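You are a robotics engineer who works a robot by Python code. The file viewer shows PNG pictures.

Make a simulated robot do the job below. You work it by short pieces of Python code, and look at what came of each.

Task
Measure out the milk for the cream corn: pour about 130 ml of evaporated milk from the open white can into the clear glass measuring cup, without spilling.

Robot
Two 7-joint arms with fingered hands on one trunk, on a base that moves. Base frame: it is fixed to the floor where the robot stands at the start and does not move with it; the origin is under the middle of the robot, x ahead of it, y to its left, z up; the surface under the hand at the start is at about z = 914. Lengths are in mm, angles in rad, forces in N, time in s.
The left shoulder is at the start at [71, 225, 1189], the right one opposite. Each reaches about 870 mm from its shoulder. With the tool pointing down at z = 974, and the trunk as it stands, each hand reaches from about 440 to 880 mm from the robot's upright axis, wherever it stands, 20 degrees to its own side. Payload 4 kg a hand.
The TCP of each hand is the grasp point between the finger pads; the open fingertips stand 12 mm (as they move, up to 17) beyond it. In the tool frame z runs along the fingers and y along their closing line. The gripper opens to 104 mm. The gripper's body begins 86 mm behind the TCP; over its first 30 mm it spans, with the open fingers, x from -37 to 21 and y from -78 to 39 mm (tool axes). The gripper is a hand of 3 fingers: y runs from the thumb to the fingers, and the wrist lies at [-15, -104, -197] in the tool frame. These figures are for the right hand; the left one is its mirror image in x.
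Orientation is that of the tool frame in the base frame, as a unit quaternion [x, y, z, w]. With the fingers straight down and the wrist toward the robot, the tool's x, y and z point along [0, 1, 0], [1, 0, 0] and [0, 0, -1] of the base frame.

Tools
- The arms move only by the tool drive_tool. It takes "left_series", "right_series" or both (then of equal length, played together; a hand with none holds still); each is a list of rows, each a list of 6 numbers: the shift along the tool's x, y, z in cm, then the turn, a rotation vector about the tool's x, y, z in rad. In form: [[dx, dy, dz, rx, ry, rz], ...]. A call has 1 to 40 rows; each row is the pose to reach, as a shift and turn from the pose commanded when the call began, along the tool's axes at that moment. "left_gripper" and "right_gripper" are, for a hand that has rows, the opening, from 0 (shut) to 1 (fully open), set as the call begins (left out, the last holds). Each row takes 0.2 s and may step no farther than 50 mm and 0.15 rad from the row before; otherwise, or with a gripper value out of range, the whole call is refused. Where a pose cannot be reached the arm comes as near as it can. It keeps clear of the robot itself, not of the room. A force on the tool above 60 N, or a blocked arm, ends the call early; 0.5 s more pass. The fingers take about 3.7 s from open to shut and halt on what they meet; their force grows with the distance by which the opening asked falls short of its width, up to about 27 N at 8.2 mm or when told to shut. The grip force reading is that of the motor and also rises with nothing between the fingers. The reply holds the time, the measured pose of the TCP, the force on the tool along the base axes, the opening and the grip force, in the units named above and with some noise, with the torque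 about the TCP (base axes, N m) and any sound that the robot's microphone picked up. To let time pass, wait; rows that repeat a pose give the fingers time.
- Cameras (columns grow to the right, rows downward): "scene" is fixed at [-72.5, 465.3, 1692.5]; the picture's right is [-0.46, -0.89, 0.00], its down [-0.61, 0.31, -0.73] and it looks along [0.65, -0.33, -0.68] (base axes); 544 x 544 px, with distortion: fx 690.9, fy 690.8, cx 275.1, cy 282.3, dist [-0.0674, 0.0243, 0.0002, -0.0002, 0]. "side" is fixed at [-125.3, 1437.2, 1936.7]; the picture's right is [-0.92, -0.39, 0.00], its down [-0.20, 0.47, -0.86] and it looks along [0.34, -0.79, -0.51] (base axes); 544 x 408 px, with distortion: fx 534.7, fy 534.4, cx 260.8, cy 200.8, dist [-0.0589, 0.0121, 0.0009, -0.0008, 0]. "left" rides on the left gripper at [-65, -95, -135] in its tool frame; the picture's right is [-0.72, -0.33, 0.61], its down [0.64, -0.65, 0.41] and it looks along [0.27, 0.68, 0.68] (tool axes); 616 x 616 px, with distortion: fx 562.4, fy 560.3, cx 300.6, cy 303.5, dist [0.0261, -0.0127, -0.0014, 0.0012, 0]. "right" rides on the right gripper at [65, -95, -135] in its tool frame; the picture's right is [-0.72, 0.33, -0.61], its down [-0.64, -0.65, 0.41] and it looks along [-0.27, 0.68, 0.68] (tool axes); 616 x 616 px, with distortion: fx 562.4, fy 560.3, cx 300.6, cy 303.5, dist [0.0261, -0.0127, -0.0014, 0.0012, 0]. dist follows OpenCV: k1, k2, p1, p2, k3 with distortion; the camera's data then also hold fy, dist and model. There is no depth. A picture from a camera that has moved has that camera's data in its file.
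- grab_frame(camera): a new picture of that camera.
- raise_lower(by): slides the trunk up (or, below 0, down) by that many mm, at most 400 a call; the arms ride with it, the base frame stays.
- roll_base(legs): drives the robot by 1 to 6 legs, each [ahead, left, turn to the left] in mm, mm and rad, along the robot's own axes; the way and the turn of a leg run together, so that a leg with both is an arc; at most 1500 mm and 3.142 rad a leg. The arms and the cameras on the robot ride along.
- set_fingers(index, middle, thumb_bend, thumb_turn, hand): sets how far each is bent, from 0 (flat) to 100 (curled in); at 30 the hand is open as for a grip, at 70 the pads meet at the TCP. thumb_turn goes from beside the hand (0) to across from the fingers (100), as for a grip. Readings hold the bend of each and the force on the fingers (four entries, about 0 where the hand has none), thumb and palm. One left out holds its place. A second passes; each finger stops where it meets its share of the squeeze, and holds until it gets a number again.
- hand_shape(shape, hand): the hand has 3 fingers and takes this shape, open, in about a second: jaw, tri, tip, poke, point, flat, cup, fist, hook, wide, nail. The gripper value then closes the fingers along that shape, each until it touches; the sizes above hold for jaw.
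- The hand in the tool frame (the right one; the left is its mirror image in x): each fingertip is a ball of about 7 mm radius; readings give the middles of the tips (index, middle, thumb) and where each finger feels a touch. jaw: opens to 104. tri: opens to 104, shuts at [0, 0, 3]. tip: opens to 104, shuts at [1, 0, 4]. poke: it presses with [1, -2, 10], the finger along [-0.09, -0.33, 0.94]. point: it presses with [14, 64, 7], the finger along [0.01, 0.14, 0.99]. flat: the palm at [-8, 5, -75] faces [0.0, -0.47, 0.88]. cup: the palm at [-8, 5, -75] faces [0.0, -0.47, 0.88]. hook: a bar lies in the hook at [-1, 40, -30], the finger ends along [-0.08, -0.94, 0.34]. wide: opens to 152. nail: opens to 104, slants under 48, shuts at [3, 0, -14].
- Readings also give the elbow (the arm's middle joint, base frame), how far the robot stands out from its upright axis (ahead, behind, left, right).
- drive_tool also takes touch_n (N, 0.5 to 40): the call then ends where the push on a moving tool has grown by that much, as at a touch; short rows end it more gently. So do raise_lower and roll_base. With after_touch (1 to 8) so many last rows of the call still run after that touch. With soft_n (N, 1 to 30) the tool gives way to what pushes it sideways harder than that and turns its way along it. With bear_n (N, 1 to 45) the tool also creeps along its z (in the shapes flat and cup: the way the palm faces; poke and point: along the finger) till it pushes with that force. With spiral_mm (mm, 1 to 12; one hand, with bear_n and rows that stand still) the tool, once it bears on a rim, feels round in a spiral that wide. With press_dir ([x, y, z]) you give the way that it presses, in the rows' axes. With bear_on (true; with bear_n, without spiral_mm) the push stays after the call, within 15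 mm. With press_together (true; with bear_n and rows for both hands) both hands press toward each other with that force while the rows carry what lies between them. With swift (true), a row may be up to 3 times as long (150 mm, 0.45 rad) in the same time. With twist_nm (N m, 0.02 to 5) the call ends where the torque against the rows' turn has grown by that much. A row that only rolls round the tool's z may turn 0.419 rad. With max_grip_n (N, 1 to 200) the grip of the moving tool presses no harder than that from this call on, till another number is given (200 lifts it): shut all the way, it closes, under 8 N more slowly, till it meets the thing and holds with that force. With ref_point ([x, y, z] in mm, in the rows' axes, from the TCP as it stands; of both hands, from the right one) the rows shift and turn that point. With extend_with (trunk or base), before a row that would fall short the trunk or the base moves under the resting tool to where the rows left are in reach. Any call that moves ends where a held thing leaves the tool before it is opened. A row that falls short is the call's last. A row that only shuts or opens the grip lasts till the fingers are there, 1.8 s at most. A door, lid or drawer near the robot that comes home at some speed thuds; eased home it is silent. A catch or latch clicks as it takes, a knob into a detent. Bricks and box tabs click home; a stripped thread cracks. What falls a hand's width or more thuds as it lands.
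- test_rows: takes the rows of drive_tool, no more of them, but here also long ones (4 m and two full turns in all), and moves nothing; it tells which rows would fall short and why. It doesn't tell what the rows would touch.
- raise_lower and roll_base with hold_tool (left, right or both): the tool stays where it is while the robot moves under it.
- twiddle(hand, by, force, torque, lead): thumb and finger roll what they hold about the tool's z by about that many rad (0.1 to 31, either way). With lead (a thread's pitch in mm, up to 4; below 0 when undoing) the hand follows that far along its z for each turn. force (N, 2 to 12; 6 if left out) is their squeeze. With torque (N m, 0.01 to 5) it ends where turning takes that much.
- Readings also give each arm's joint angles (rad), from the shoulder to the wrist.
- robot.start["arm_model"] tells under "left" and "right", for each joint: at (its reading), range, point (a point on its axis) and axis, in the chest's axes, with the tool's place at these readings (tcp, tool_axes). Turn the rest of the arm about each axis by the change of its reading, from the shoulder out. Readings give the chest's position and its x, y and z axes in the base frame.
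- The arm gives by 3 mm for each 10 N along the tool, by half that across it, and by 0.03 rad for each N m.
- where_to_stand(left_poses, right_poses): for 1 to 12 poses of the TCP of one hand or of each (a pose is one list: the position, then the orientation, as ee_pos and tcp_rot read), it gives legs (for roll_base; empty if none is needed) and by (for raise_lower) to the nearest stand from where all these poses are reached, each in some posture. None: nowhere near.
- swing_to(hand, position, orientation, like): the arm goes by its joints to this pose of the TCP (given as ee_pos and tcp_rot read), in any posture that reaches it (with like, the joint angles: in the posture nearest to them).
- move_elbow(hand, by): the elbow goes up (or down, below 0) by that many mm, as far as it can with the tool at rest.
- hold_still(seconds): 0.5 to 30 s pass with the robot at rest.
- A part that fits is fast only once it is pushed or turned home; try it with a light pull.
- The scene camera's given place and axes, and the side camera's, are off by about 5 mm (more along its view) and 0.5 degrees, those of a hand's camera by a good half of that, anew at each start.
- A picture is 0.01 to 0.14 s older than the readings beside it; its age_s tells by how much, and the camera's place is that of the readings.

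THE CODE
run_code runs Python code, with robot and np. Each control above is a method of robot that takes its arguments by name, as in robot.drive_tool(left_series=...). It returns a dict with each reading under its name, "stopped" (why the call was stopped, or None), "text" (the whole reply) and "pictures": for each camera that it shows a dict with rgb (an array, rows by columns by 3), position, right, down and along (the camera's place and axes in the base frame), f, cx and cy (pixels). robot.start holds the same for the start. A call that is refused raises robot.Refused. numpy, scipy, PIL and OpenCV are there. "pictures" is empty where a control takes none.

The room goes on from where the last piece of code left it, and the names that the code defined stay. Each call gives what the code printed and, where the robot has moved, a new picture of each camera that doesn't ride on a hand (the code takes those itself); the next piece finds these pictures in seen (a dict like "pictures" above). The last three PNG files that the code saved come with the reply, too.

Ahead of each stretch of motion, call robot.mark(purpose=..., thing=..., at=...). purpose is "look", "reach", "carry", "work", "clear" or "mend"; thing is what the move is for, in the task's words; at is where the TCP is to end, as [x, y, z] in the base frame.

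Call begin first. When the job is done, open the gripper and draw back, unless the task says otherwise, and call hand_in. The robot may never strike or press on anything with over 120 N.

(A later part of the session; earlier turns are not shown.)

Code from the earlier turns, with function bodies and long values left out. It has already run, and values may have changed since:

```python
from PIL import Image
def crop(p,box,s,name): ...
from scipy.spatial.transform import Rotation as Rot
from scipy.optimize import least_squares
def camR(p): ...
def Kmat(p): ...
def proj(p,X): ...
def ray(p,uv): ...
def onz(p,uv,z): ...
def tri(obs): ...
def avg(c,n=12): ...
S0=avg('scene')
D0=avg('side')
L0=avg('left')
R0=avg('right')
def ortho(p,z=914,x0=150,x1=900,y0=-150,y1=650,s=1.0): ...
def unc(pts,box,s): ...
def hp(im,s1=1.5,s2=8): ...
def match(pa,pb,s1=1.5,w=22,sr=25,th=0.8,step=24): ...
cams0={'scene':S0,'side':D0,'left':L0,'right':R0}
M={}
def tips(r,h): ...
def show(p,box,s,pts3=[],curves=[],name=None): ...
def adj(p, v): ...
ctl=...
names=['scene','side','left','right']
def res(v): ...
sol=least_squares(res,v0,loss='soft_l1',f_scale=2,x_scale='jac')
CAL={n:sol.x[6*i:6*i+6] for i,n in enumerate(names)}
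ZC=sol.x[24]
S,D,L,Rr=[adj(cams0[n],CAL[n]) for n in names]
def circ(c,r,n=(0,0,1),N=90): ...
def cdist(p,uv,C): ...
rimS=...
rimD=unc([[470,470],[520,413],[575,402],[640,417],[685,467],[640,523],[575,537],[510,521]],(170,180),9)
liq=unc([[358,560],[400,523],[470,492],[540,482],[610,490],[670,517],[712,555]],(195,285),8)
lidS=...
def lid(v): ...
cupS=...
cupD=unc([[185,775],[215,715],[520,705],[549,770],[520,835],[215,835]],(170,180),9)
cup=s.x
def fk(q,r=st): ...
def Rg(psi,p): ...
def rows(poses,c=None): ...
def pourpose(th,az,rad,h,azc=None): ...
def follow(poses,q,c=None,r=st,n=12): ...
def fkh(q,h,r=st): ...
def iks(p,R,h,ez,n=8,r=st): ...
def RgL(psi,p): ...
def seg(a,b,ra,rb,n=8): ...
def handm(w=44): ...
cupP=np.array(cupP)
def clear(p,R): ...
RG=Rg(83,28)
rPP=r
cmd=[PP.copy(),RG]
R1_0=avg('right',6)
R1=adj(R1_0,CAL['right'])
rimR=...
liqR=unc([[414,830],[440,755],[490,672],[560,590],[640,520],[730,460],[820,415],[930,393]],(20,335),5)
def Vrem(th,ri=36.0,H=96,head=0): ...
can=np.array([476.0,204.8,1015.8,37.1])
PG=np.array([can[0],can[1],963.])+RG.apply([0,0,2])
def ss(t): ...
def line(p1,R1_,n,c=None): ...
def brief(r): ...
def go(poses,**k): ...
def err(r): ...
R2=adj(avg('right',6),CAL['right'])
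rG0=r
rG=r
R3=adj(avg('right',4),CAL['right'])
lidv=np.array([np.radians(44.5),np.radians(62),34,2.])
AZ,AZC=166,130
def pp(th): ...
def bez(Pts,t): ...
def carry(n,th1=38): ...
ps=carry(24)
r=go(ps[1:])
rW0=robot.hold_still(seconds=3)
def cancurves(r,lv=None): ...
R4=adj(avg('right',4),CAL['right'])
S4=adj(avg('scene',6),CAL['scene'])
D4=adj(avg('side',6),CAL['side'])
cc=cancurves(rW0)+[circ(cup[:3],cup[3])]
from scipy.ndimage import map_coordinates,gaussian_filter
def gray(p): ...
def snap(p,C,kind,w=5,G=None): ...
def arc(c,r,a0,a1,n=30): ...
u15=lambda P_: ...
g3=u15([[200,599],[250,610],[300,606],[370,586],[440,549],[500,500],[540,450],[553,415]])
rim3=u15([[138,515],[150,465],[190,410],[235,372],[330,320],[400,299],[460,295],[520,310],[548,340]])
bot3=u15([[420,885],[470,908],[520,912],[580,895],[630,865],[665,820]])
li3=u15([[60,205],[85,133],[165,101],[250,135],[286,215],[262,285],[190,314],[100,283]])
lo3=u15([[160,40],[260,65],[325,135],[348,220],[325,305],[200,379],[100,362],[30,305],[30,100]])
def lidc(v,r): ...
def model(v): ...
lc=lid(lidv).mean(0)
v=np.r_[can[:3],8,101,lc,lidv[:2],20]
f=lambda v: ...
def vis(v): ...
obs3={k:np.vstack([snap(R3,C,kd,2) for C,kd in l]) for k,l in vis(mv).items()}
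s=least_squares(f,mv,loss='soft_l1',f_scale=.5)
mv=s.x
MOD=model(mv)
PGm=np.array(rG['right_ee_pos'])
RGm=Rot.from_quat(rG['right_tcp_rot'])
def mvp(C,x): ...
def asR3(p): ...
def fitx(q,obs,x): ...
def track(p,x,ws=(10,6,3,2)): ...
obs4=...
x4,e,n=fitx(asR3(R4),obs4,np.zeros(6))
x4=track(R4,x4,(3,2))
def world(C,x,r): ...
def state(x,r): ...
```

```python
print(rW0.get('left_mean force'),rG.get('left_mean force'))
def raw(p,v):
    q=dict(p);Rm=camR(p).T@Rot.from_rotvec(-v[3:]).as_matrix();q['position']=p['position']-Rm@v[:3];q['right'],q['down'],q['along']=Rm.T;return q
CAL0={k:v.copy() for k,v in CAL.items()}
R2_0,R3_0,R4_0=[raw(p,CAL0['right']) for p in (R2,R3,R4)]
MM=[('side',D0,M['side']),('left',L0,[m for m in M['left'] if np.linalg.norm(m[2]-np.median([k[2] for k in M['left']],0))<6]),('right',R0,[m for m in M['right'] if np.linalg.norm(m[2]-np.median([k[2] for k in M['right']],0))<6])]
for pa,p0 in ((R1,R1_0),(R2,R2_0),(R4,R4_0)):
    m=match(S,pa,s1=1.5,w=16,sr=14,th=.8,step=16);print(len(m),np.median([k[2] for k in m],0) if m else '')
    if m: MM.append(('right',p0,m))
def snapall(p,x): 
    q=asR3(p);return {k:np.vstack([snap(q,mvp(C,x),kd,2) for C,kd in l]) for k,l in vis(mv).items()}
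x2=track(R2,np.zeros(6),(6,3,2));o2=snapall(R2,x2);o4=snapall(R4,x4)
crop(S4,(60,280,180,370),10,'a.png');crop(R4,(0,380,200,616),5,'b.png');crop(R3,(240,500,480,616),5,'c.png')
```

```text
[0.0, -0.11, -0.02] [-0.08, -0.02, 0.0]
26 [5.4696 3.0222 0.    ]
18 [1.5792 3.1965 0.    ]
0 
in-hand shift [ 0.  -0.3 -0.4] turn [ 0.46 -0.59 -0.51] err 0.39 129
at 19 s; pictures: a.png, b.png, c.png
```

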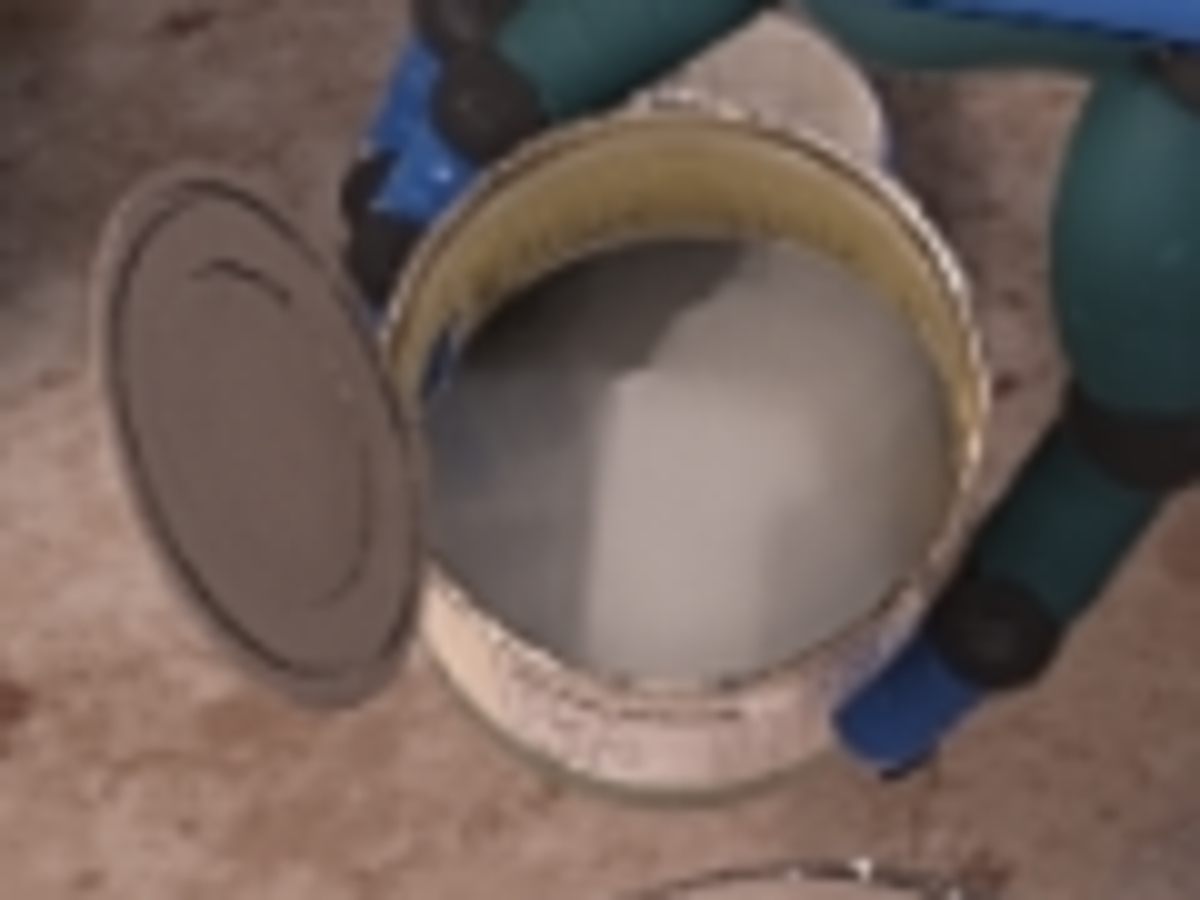

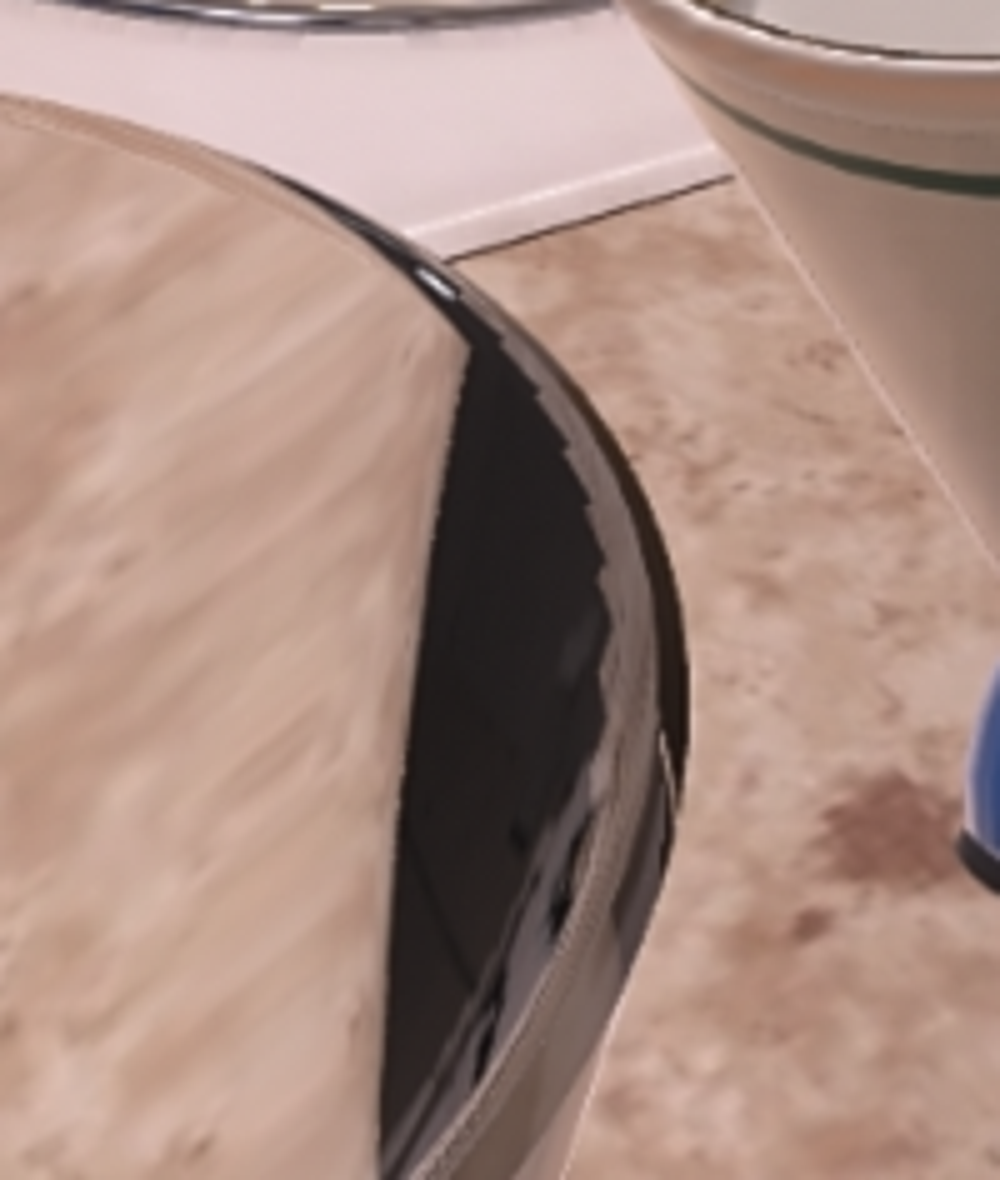

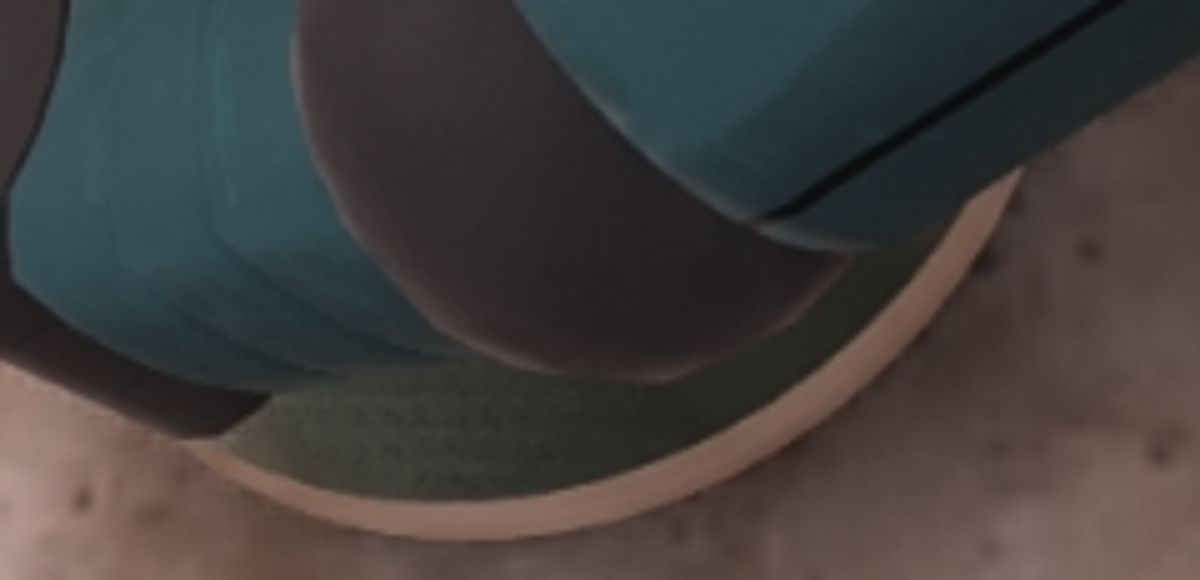

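```python
def cdist(p,uv,C):
    A=proj(p,C);d=np.roll(A,-1,0)-A;q=np.atleast_2d(uv)[:,None]-A[None]
    t=np.clip((q*d).sum(2)/(d**2).sum(1),0,1);e=q-d[None]*t[...,None];n=np.linalg.norm(e,axis=2);i=n.argmin(1);k=np.arange(len(i))
    return n[k,i]*np.sign(d[i,0]*e[k,i,1]-d[i,1]*e[k,i,0])
rimS4=unc([[380,345],[420,240],[505,150],[600,103],[700,90],[800,118],[900,187],[965,280],[990,390],[975,495]],(60,280),10)
lidS4=unc([[185,162],[110,205],[88,310],[112,460],[180,595],[260,680],[335,710],[400,660],[340,265],[265,192]],(60,280),10)
botS4=unc([[500,752],[570,790],[660,806],[750,795]],(60,280),10)
cupR4=unc([[0,90],[130,118],[270,167],[400,230],[500,307],[590,400],[655,515],[688,650]],(0,380),5)
cupL=unc([[495,85],[400,112],[300,165],[220,238],[160,335],[133,450],[146,540]],(516,230),5)
botS=unc([[400,978],[470,1012],[540,1021],[620,1008],[690,968]],(195,285),8)
liq2=u15([[285,562],[310,530],[350,497],[400,472],[450,458],[485,454]])
tp=tips(rPP,'right')
ctl2=ctl+[('scene',tp[0],unc([371,230],(200,240),4),.8),('scene',tp[2],unc([511,481],(200,240),4),.8)]
def canmodel(c):
    # c: x,y,ztop,r,green,H,lid(5),rli,rlo
    o=c[:3];return dict(rim=circ(o,c[3],N=180),green=circ(o-[0,0,c[4]],c[3]-.5,N=180),bot=circ(o-[0,0,c[5]],c[3],N=180),li=lidc(c[6:11],c[11]),lo=lidc(c[6:11],c[12]))
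def res2(v,parts=False):
    cal={n:v[6*i:6*i+6] for i,n in enumerate(names)};C={n:adj(cams0[n],cal[n]) for n in names};z=v[24];c=v[25:38];x=v[38:44];cu=v[44:48];gap=v[48];r={}
    e=v[49:67].reshape(3,6)
    r['prior']=np.concatenate([cal[n]/((1 if i<2 else .6)*np.array([5,5,8,.008,.008,.008])) for i,n in enumerate(names)]+[[(z-914)/3],(e/[.3,.3,.3,.001,.001,.001]).ravel()])
    r['ctl']=np.concatenate([(proj(C[n],X)[0]-uv)/s for n,X,uv,s in ctl2])
    A1,A2,A4=[adj(p,cal['right']+k) for p,k in zip((R1_0,R2_0,R4_0),e)]
    for j,(k,p0,m) in enumerate(MM):
        pc=C[k] if j<3 else (A1,A2)[j-3]
        r['tie%d'%j]=((onz(C['scene'],np.array([a[0] for a in m]),z)-onz(pc,np.array([a[1] for a in m]),z))[:,:2]/1.0).ravel()
    md=canmodel(c);Sc=C['scene'];Dc=C['side']
    r['can0']=np.r_[cdist(Sc,rimS,md['rim']),cdist(Dc,rimD,md['rim']),cdist(Sc,lidS,md['lo']),cdist(Sc,botS,md['bot'])]/.6
    r['can1']=cdist(A1,rimR,md['rim'])
    r['can2']=np.concatenate([cdist(A2,o2[k],md[k]) for k in md])/1.5
    r['can4']=np.concatenate([cdist(A4,o4[k],world(md[k],x,rW0)) for k in md])/1.5
    r['can4s']=np.r_[cdist(Sc,rimS4,world(md['rim'],x,rW0)),cdist(Sc,lidS4,world(md['lo'],x,rW0)),cdist(Sc,botS4,world(md['bot'],x,rW0))]/.6
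    r['stand']=np.array([(c[2]-c[5]-z-.4)/.3])
    cr=circ(cu[:3],cu[3],N=180)
    r['cup']=np.r_[cdist(Sc,cupS,cr)/.7,cdist(Dc,cupD,cr)/.7,cdist(C['left'],cupL,cr)/.7,cdist(A4,cupR4,cr)/2]
    lq=circ(c[:3]-[0,0,gap],c[3]-1.0,N=180)
    r['liq']=np.r_[cdist(Sc,liq,lq)/.6,cdist(A1,liqR,lq),cdist(A2,liq2,lq)/1.5]
    return r if parts else np.concatenate(list(r.values()))
v0=np.r_[sol.x,can[:3],37.1,8.2,101,mv[5:10],21,34,x4,cup,39.5,np.zeros(18)]
sol2=least_squares(res2,v0,loss='soft_l1',f_scale=1,x_scale='jac',max_nfev=60)
v=sol2.x;print(v[:24].reshape(4,6),'\nz',v[24],'\ncan',v[25:38],'\nx',v[38:44],'\ncup',v[44:48],'gap',v[48]);print({k:round(float(np.sqrt((a**2).mean())),2) for k,a in res2(v,True).items()})
```

```text
[[ 0.2661 -4.8284 -0.8389 -0.0002  0.0003 -0.0006]
 [ 0.6909 -3.2064 -0.1248  0.0021  0.0086 -0.006 ]
 [-2.6477 -0.0004 -1.7307 -0.0027  0.0048 -0.0007]
 [-0.5579  1.0767  3.6139 -0.0031 -0.0022  0.    ]] 
z 914.0112069816531 
can [ 476.9073  203.568  1013.4279   37.1042    7.0154   98.967   511.4388  238.9007 1043.804     0.798     1.0445   20.6907   33.5365] 
x [-0.4792 -0.5459 -1.7365  0.107  -0.0162 -0.0296] 
cup [ 463.4843  381.6208 1014.3946   57.0837] gap 39.75376172037811
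{'prior': 1.06, 'ctl': 0.54, 'tie0': 1.07, 'tie1': 0.77, 'tie2': 0.37, 'tie3': 0.34, 'tie4': 0.36, 'can0': 1.05, 'can1': 0.47, 'can2': 0.43, 'can4': 0.41, 'can4s': 0.79, 'stand': 0.17, 'cup': 0.62, 'liq': 0.4}
at 19 s; pictures: none, as the robot has not moved
```

```python
CAL={n:v[6*i:6*i+6].copy() for i,n in enumerate(names)};ZC=v[24];cm=v[25:38].copy();cup=v[44:48].copy();GAP0=v[48]
can=cm[:4].copy();MOD=canmodel(cm);lidv=np.array([cm[9],cm[10],33.5,4.])
S,D=adj(S0,CAL['scene']),adj(D0,CAL['side']);R3=adj(R3_0,CAL['right']);R4=adj(R4_0,CAL['right'])
cupP[:,:2]+=cup[:2]-[464.13,381.75]
def vis(_):
    c=cm[:3];r=cm[3];return dict(rim=[(arc(c,r,65,135,16),'edge'),(arc(c,r,-25,25,12),'edge')],green=[(arc(c-[0,0,cm[4]],r-.5,160,275,30),'dark')],bot=[(arc(c-[0,0,cm[5]],r,205,250,14),'edge')],li=[(MOD['li'][::2],'dark')],lo=[(MOD['lo'][::2],'edge')])
x2=track(R2,np.zeros(6),(6,3,2));state(x2,rG0)
state(v[38:44],rW0);x4=track(R4,v[38:44],(6,3,2));state(x4,rW0)
def canpose(th,x,az=170,azc=132,rad=None,h=None):
    rad=np.interp(th,[30,38,46,56,68],[42,35,29,27,25]) if rad is None else rad
    h=np.interp(th,[30,38,46,56,68,75],[50,46,40,32,24,21]) if h is None else h
    uc=np.array([np.cos(np.radians(azc)),np.sin(np.radians(azc)),0]);u=np.array([np.cos(np.radians(az)),np.sin(np.radians(az)),0])
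    lip0=can[:3]+uc*36;Q=Rot.from_rotvec(np.cross([0,0,1],u)*np.radians(th))*Rot.from_euler('z',az-azc,degrees=True)
    lip=cup[:3]-u*rad+[0,0,h];Qh=Q*Rot.from_rotvec(x[3:]).inv()
    return lip-Qh.apply(mvp(lip0,x)-PGm),Qh*RGm
def fake(p,R): return {'right_ee_pos':p,'right_tcp_rot':R.as_quat()}
def tocan(X,x,r): return Rot.from_rotvec(x[3:]).inv().apply((RGm*Rot.from_quat(r['right_tcp_rot']).inv()).apply(X-np.array(r['right_ee_pos']))-x[:3])+PGm
def clear2(p,R,x):
    H=handm(40);W=R.apply(H[:,:3])+p
    dh=(np.linalg.norm(W[:,None]-cupP[None],axis=2)-H[:,3:]).min()
    Y=tocan(cupP,x,fake(p,R))
    dr=np.linalg.norm(Y[:,:2]-can[:2],axis=1)-can[3];dz=np.maximum(Y[:,2]-can[2],ZC-Y[:,2])
    dc=np.where((dr>0)&(dz>0),np.hypot(dr,dz),np.maximum(dr,dz)).min()
    return [round(float(a),1) for a in (dh,dc,np.linalg.norm(MOD['lo'][:,None]-Y[None],axis=2).min())]
T_=tocan(tips(rW0,'right'),x4,rW0)-[can[0],can[1],ZC];print('tips in can',T_,np.hypot(T_[:,0],T_[:,1]))
g=np.mgrid[-36:36.1:1.5,-36:36.1:1.5,3.75:100:1.5].reshape(3,-1).T;g=g[np.hypot(g[:,0],g[:,1])<36.1]+[can[0],can[1],ZC]
RI,HI=36.1,97;V0=np.pi*RI**2*(HI-GAP0-.4)/1000;print('V0',V0)
for th in (0,20,34,44,50,56,62,68):
    p,R_=canpose(th,x4);W=world(g,x4,fake(p,R_));V=min(V0,Vrem(th,RI,HI));cl=W[np.argsort(W[:,2])[:int(V*1000/1.5**3)]].mean(0)
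    cc_=world(np.array([[can[0],can[1],ZC+45]]),x4,fake(p,R_))[0];o=p+R_.apply([0,0,3])
    tq=np.cross(cl-o,[0,0,-V*.0103])+np.cross(cc_-o,[0,0,-.35]);print(th,round(V0-V),R_.inv().apply(tq).round(1),p.round(),clear2(p,R_,x4))
p,R_=canpose(34,x4);print(p-cmd[0],np.degrees((R_*cmd[1].inv()).as_rotvec()))
```

```text
in-hand shift [-0.1  0.2 -0.2] turn [-0.01  0.02 -0.11] err 0.15 138
tilt 0.11 az -174.2 lip-cup [ -22.4 -181.6   -1.1]
tilt 33.57 az 174.4 lip-cup [ 40.4 -20.9  49.4]
in-hand shift [-1.1 -0.7 -0.4] turn [-1.59  6.42  0.78] err 0.26 129
tilt 33.35 az 174.7 lip-cup [ 39.7 -21.8  50.4]
tips in can [[ 38.4855   7.9568  52.0959]
 [ 39.6836  -2.1067  37.5539]
 [-38.069   10.8165  46.6294]] [39.2994 39.7395 39.5759]
V0 232.7373085283663
0 0 [ 1.2 20.1  1.8] [ 537.  372. 1014.] [-6.2, -16.5, 55.0]
20 0 [ 0.8 24.4  9.2] [ 552.  369. 1028.] [-1.3, 1.5, 61.2]
34 0 [-0.  24.9 13.1] [ 556.  368. 1039.] [6.5, 10.0, 61.5]
44 0 [-1.3 23.1 14.3] [ 551.  369. 1042.] [5.4, 8.3, 56.4]
50 12 [-2.  20.9 14.3] [ 550.  369. 1043.] [6.4, 8.2, 52.0]
56 54 [-1.9 16.7 12.7] [ 549.  370. 1045.] [8.2, 8.3, 47.0]
62 98 [-1.9 12.1 10.3] [ 548.  370. 1047.] [10.0, 8.8, 41.9]
68 139 [-1.5  8.7  8.2] [ 547.  370. 1049.] [11.4, 8.9, 36.0]
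[-2.0181  8.6814 -1.722 ] [-3.7386  0.2406  0.9608]
at 19 s; pictures: none, as the robot has not moved
```

```python
def cp(th,x):
    return canpose(th,x,169,129,h=np.interp(th,[30,38,46,56,68,75],[52,48,42,34,26,23]))
pa,Ra=cp(33.4,x4);dp=cmd[0]-pa;dR=(cmd[1]*Ra.inv()).as_rotvec()
ths=[34.2,36,38.3,40.7,43,45,46.8,48.4,49.9,51.3,52.7,54.1,55.5,56.9,58.2,59.5,60.7,61.8,62.6,63,63.1,63.2]
ps=[]
for i,th in enumerate(ths):
    p,R_=cp(th,x4);w=1-ss(min(1,(i+1)/6));ps.append((p+dp*w,Rot.from_rotvec(dR*w)*R_))
print([clear2(p,R_,x4) for p,R_ in ps[::3]])
thb=[61.5,58,54.5,52.5,52];pb=[cp(t,x4) for t in thb]
t=robot.test_rows(right_series=rows(ps+pb));print(t['text'])
if 'every row is in reach' in t['text']:
    robot.mark(purpose='work',thing='pour evaporated milk into the glass measuring cup',at=[float(a) for a in ps[-1][0]])
    rA=go(ps)
    fA={c:robot.grab_frame(camera=c)['pictures'][c] for c in ('right','scene','side')}
    rB=go(pb)
    rW1=robot.hold_still(seconds=3)
    print(rA['t'],rB['t']);brief(rW1);err(rW1)
    R5=adj(avg('right',4),CAL['right']);S5=adj(avg('scene',8),CAL['scene']);D5=adj(avg('side',8),CAL['side'])
    xA=track(fA['right'],x4);state(xA,rA);x5=track(R5,xA);state(x5,rW1)
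    Image.fromarray(np.hstack([fA['right']['rgb'],R5['rgb']])).save('a.png')
    Image.fromarray(np.hstack([show(fA['scene'],(60,280,210,490),5),show(S5,(60,280,210,490),5)])).save('b.png')
    Image.fromarray(np.hstack([show(fA['side'],(160,210,250,310),8),show(D5,(160,210,250,310),8)])).save('c.png')
```

```text
[[11.1, 13.6, 65.1], [8.8, 10.8, 60.2], [7.8, 9.4, 55.6], [9.1, 9.8, 52.1], [10.2, 10.0, 48.4], [11.3, 10.3, 44.9], [12.1, 10.6, 42.0], [12.2, 10.6, 41.4]]
every row is in reach
right fingertips at the last pose, as now bent (base frame): [[567.0, 397.0, 1065.0], [582.0, 389.0, 1063.0], [529.0, 345.0, 1022.0]]
23.6 24.8
t: 27.8
right_ee_pos: [548.6, 367.2, 1045.8]
right_tcp_rot: [0.31, 0.901, 0.305, 0.004]
right_contact_force: [-1.1, 0.7, -2.2]
right_mean force: [-0.18, -0.05, -2.04]
right_wrist_torque: [0.0, 0.05, -0.01]
right_gripper_width: 59.4
right_gripper_force: 21.8
right_shape: jaw
right_bend: [46.0, 45.0, 49.0, 99.0]
right_finger forces: [13.6, 8.3, 0.0, 0.1, 23.5, 0.1]
right_fingertips: [[6.3, 38.4, 3.7], [-11.3, 40.5, 3.8], [-0.5, -38.1, 3.3]]
right_touch: [[4.5, 35.0, 1.3], [-11.7, 36.1, 3.2], [-0.1, -34.6, 3.2]]
right_joint angles: [1.674, 0.117, -1.517, 1.274, 0.38, -0.424, 1.623]
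right_elbow: [399.4, -123.1, 1220.9]
chest position: [2.7, 4.3, 1191.9]
pose err [-1.0593 -0.5237  0.0725] [-0.1235 -0.2088 -0.0111]
in-hand shift [-0.7 -0.6 -0.4] turn [-1.64  6.03  1.12] err 0.19 120
tilt 63.15 az 168.4 lip-cup [24.  -3.5 29.7]
in-hand shift [-0.7 -0.9 -0.3] turn [-1.51  6.53  1.31] err 0.22 123
tilt 51.81 az 168.6 lip-cup [25.8 -5.5 37.4]
at 28 s; pictures: scene, side, a.png, b.png, c.png
```

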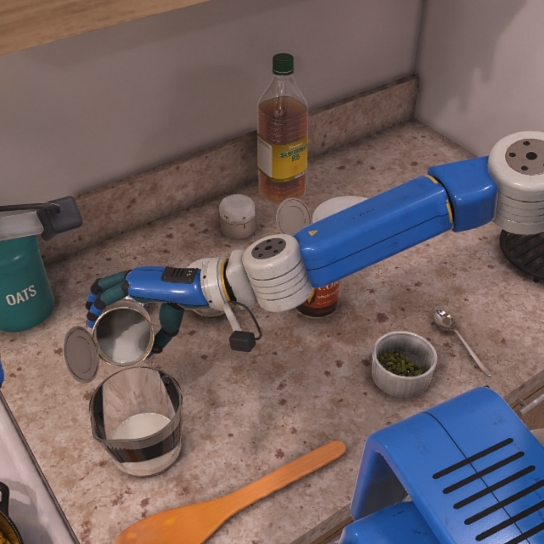

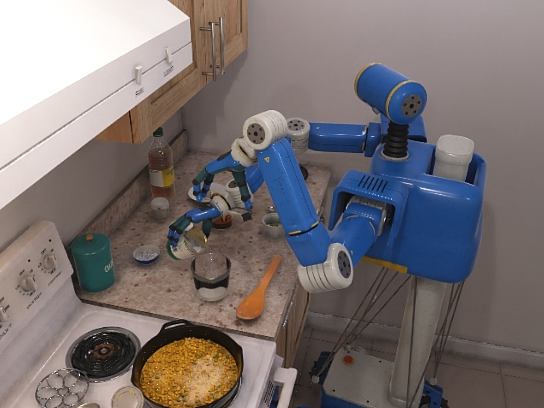

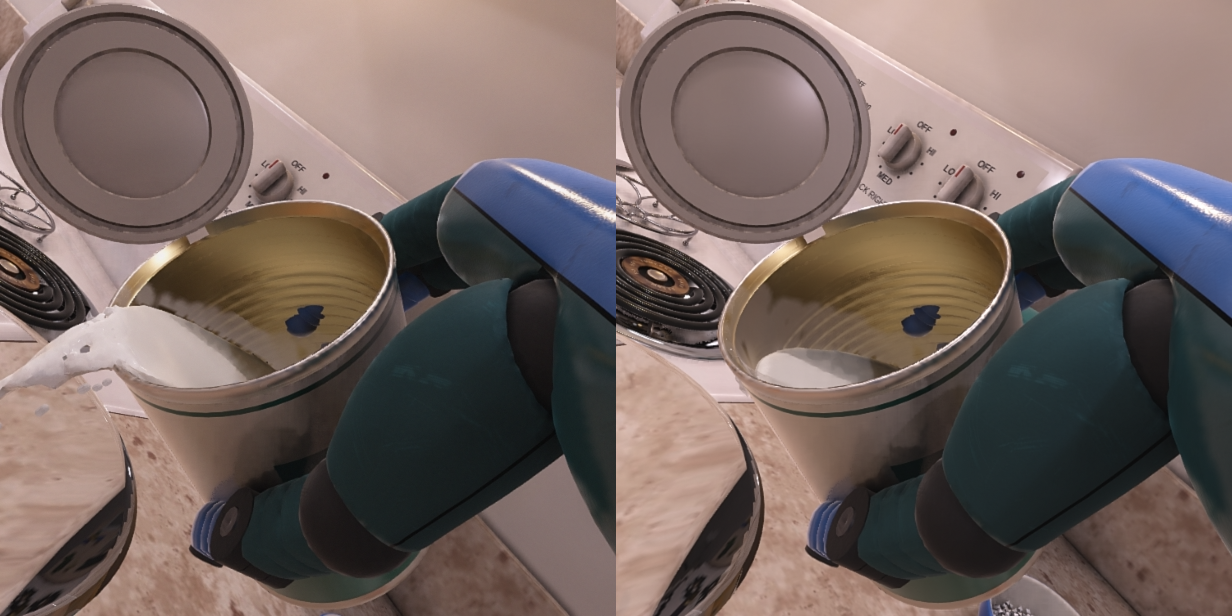

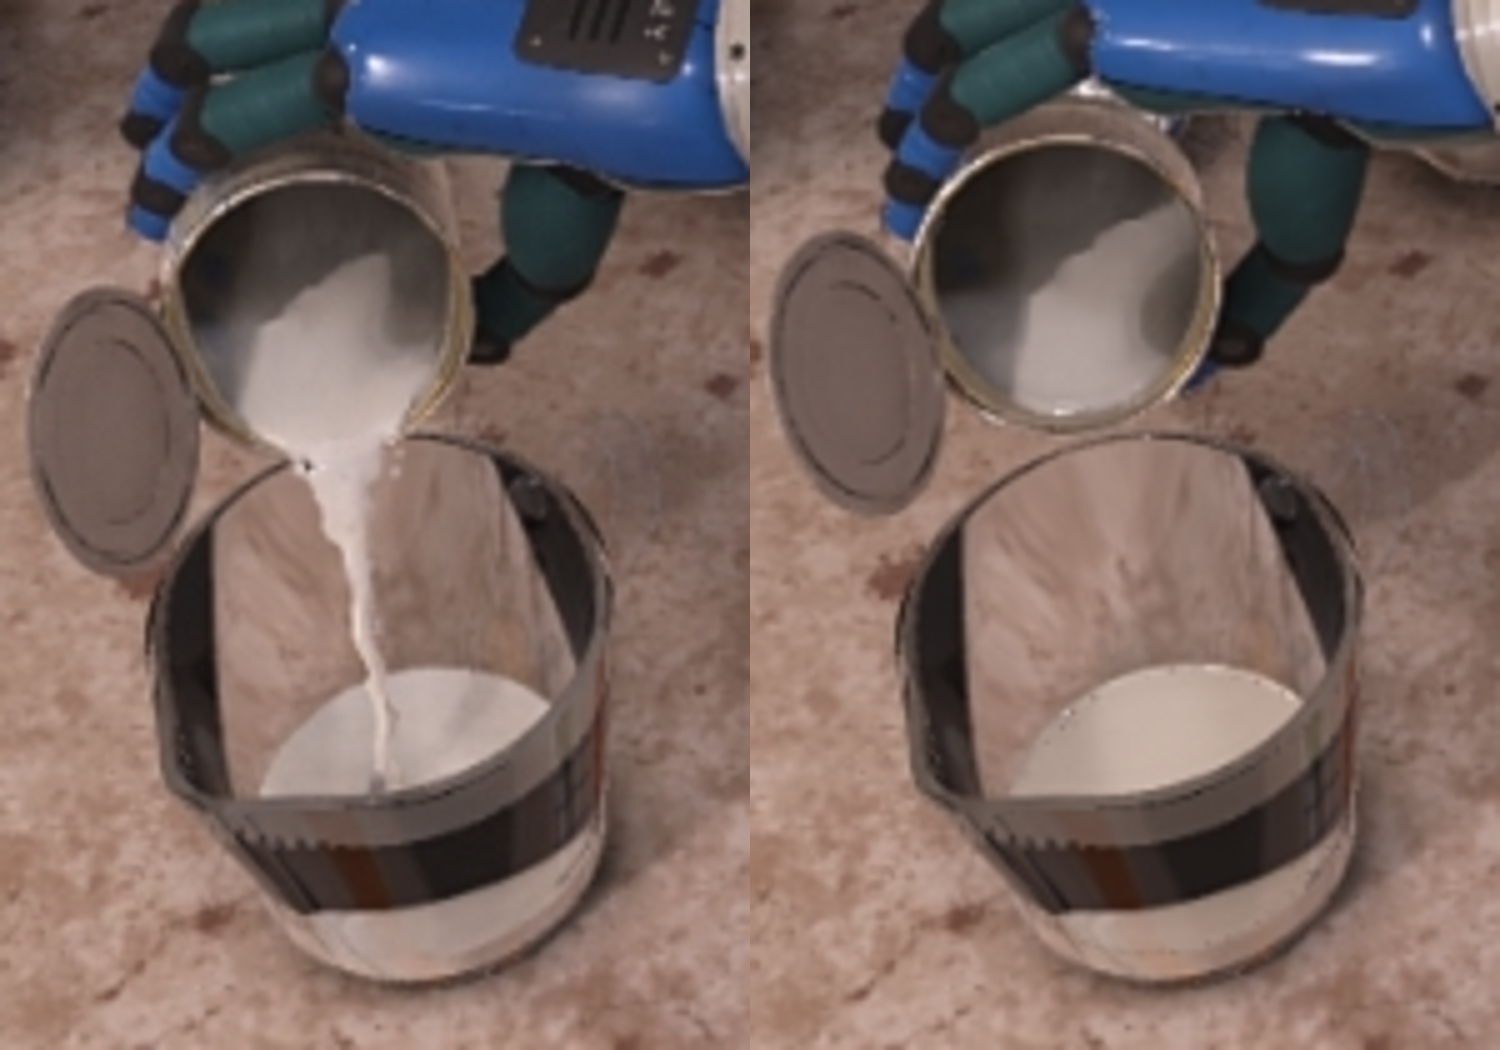

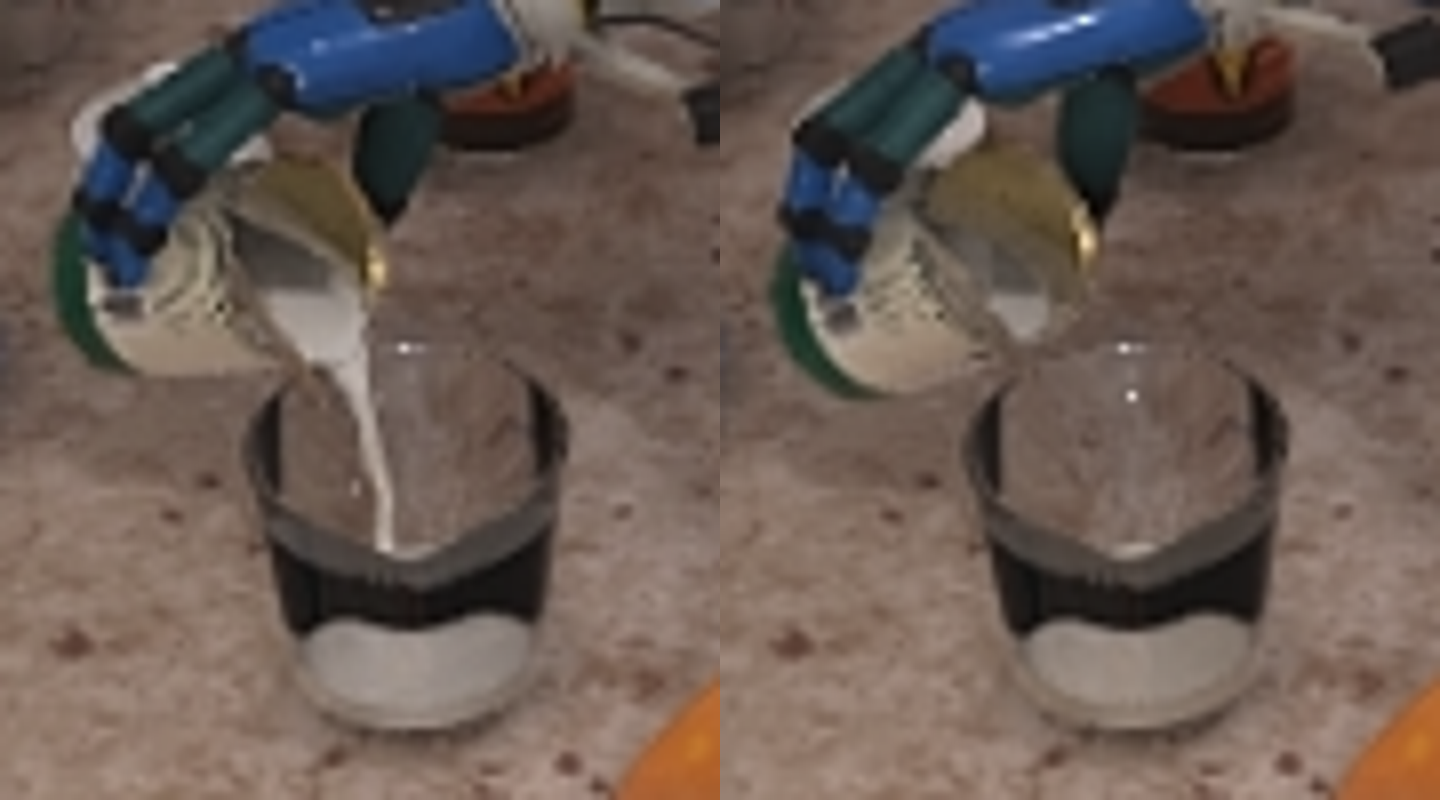

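```python
Image.fromarray(np.vstack([show(p,(110,295,350,400),5) for p in (R4,fA['right'],R5)])).save('a.png')
Image.fromarray(np.vstack([show(p,(100,402,190,482),10) for p in (fA['scene'],S5)])).save('b.png')
print([fA[c]['age_s'] for c in fA])
```

```text
[0.141, 0.118, 0.133]
at 28 s; pictures: a.png, b.png
```

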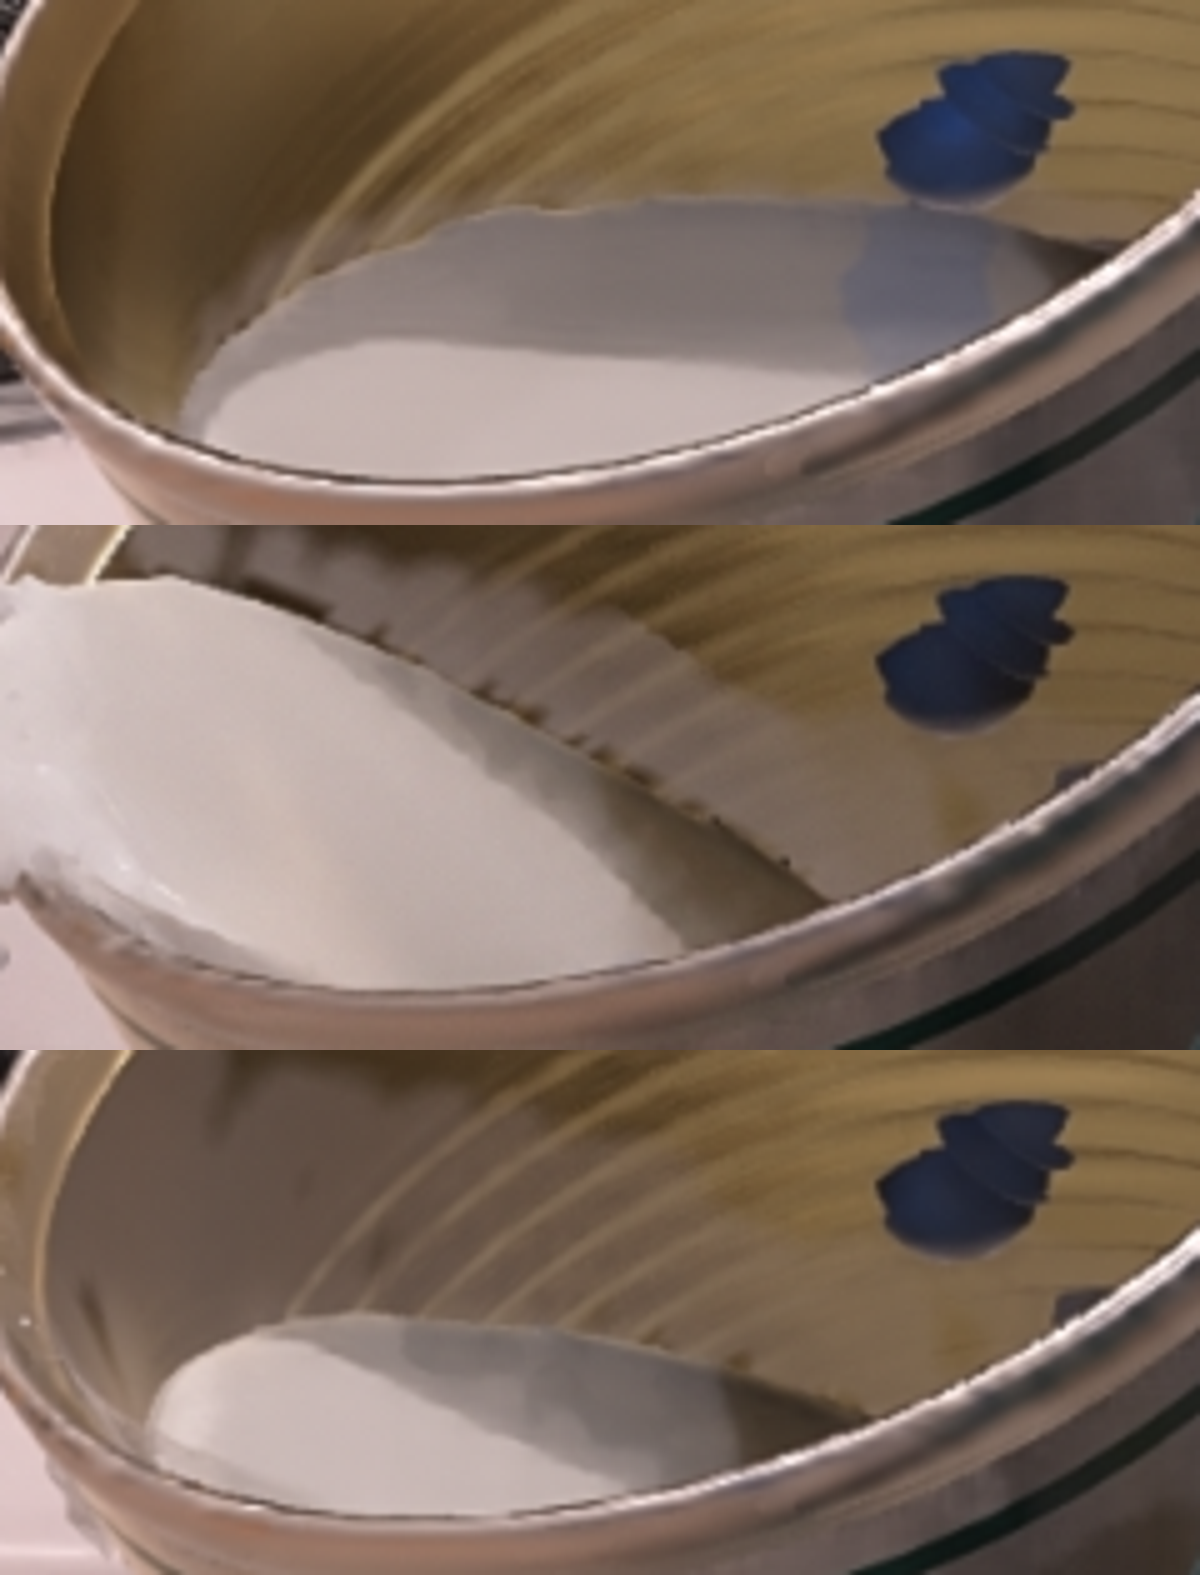

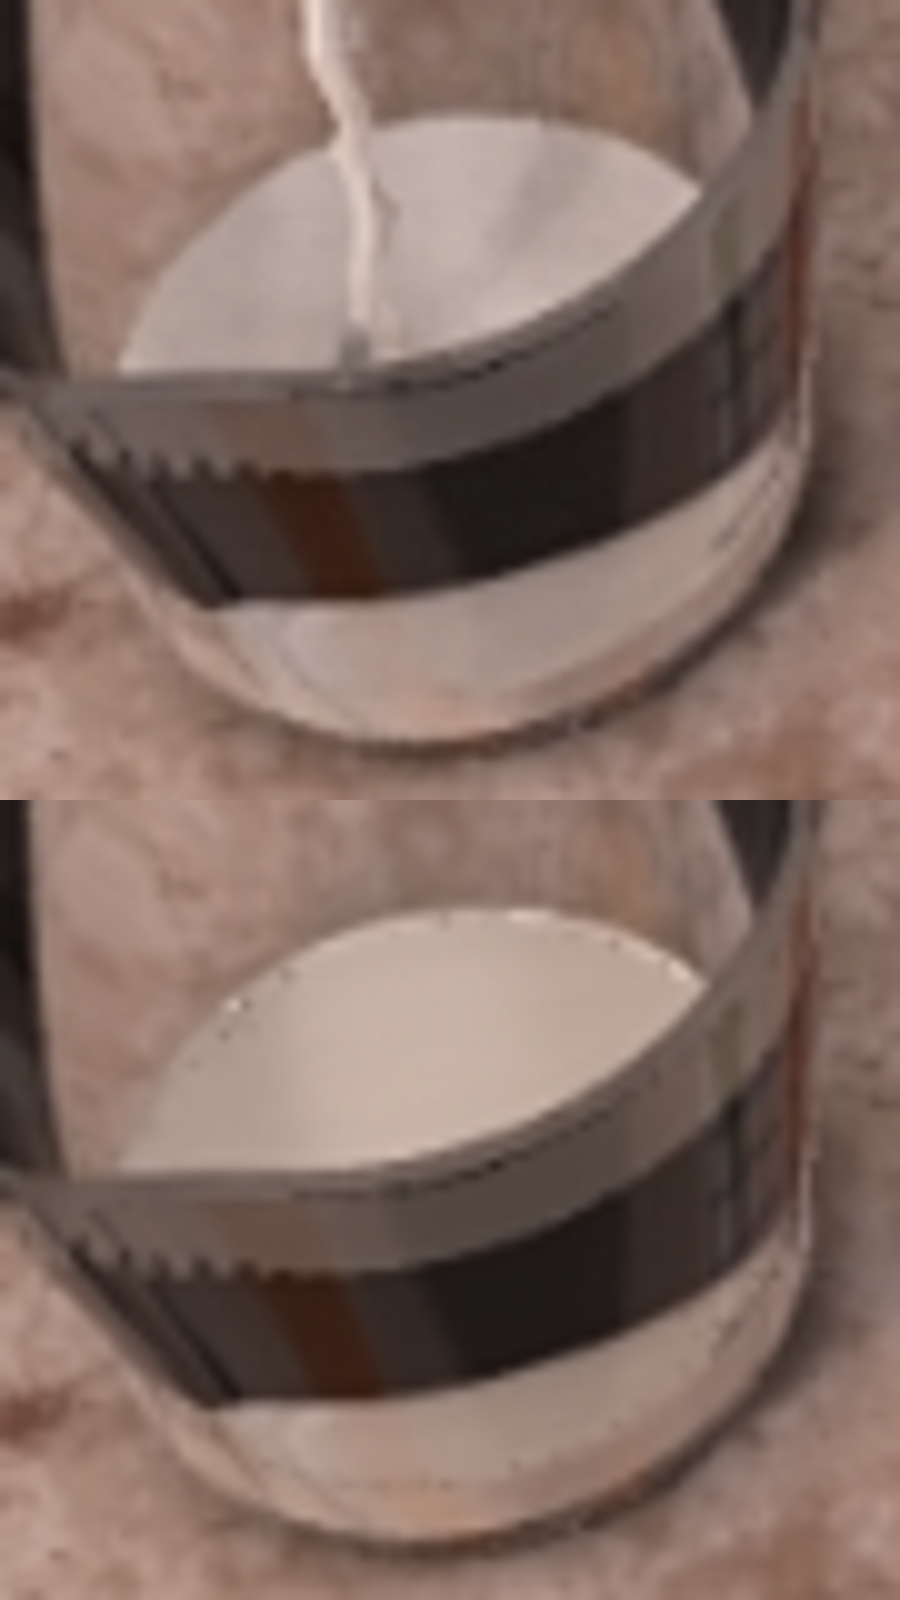

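```python
def level(uv,x,r,ri=RI):
    o=Rot.from_rotvec(x[3:]).inv().apply(R3['position']-PGm-x[:3])+PGm;d=Rot.from_rotvec(x[3:]).inv().apply(ray(R3,uv))
    oo=o[:2]-can[:2];a=(d[:,:2]**2).sum(1);b=d[:,:2]@oo;t=(-b+np.sqrt(b*b-a*(oo@oo-ri**2)))/a
    return world(o+d*t[:,None],x,r)[:,2]
def volume(zl,x,r,ri=RI,zb=3.0):
    g=np.mgrid[-ri:ri:.25,-ri:ri:.25].reshape(2,-1).T;g=g[np.hypot(*g.T)<ri]
    B=world(np.c_[g+can[:2],np.full(len(g),ZC+zb)],x,r);ax=world(np.array([[0,0,1.],[0,0,0]]),x,r);az=(ax[0]-ax[1])[2]
    return np.clip((zl-B[:,2])/az,0,can[2]+.4-ZC-zb).sum()/16/1000
e4=unc([[185,400],[225,345],[300,288],[400,247],[480,213],[560,211],[660,197],[780,200],[900,202],[1000,222]],(110,295),5)
eA=unc(np.array([[170,577],[250,598],[350,635],[450,684],[560,738],[660,800],[760,852],[825,900]])-[0,525],(110,295),5)
e5=unc(np.array([[150,1425],[175,1375],[250,1332],[350,1313],[450,1320],[560,1331],[660,1352],[750,1378],[850,1410]])-[0,1050],(110,295),5)
for e_,x,r in ((e4,x4,rW0),(eA,xA,rA),(e5,x5,rW1)):
    z=level(e_,x,r);lipz=world(circ(can[:3],36.3,N=360),x,r)[:,2].min()
    print((z-lipz).round(1),[round(volume(np.median(z),x,r,zb=zb),1) for zb in (1,3,5)])
cA=unc([[122,360],[160,285],[230,207],[300,157],[400,122],[480,116],[560,123],[640,152],[695,188]],(100,402),10)
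c5=unc(np.array([[122,1160],[160,1085],[230,1000],[300,948],[400,913],[480,906],[560,912],[640,940],[700,980]])-[0,800],(100,402),10)
for c_ in (cA,c5):
    s=least_squares(lambda v:cdist(S,c_,circ([cup[0],cup[1],v[0]],v[1],N=180)),[930,44]);print(s.x,s.fun.round(1))
    s=least_squares(lambda v:cdist(S,c_,circ([cup[0],cup[1]+v[2],v[0]],v[1],N=180)),[930,44,0]);print(s.x,s.fun.round(1))
cb=unc(np.array([[200,1475],[290,1520],[400,1540],[500,1535],[600,1505],[700,1445],[770,1370],[803,1280]])-[0,800],(100,402),10)
s=least_squares(lambda v:cdist(S,cb,circ([cup[0],cup[1]+v[2],v[0]],v[1],N=180)),[916,44,0]);print('bottom',s.x,s.fun.round(1))
crop(R5,(80,340,220,520),6,'a.png');crop(fA['right'],(0,290,220,520),5,'b.png')
```

```text
[-16.1 -15.7 -15.3 -15.1 -14.1 -14.7 -14.  -13.9 -12.9 -13. ] [np.float64(234.7), np.float64(226.5), np.float64(218.3)]
[4.8 5.2 5.5 5.6 5.8 5.6 6.1 5.7] [np.float64(168.2), np.float64(161.5), np.float64(154.9)]
[-10.5  -9.7  -9.1  -8.5  -8.5  -7.9  -7.6  -7.4  -7. ] [np.float64(158.4), np.float64(150.6), np.float64(142.9)]
[932.2063  42.9776] [ 0.5  0.2  0.1  0.4  0.2 -0.2 -0.2 -0.5 -0.5]
[932.8759  42.6694   0.7261] [ 0.1 -0.2 -0.2  0.2  0.2 -0.1 -0.  -0.1  0.1]
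[934.8549  42.5297] [ 0.2 -0.4 -0.2  0.3  0.2 -0.1  0.  -0.   0.1]
[934.8094  42.5505  -0.0519] [ 0.3 -0.4 -0.2  0.3  0.2 -0.1 -0.  -0.1  0. ]
bottom [920.4709  46.5603  -0.4903] [ 0.3 -0.2 -0.4 -0.1  0.1  0.3  0.5 -0.5]
at 28 s; pictures: a.png, b.png
```

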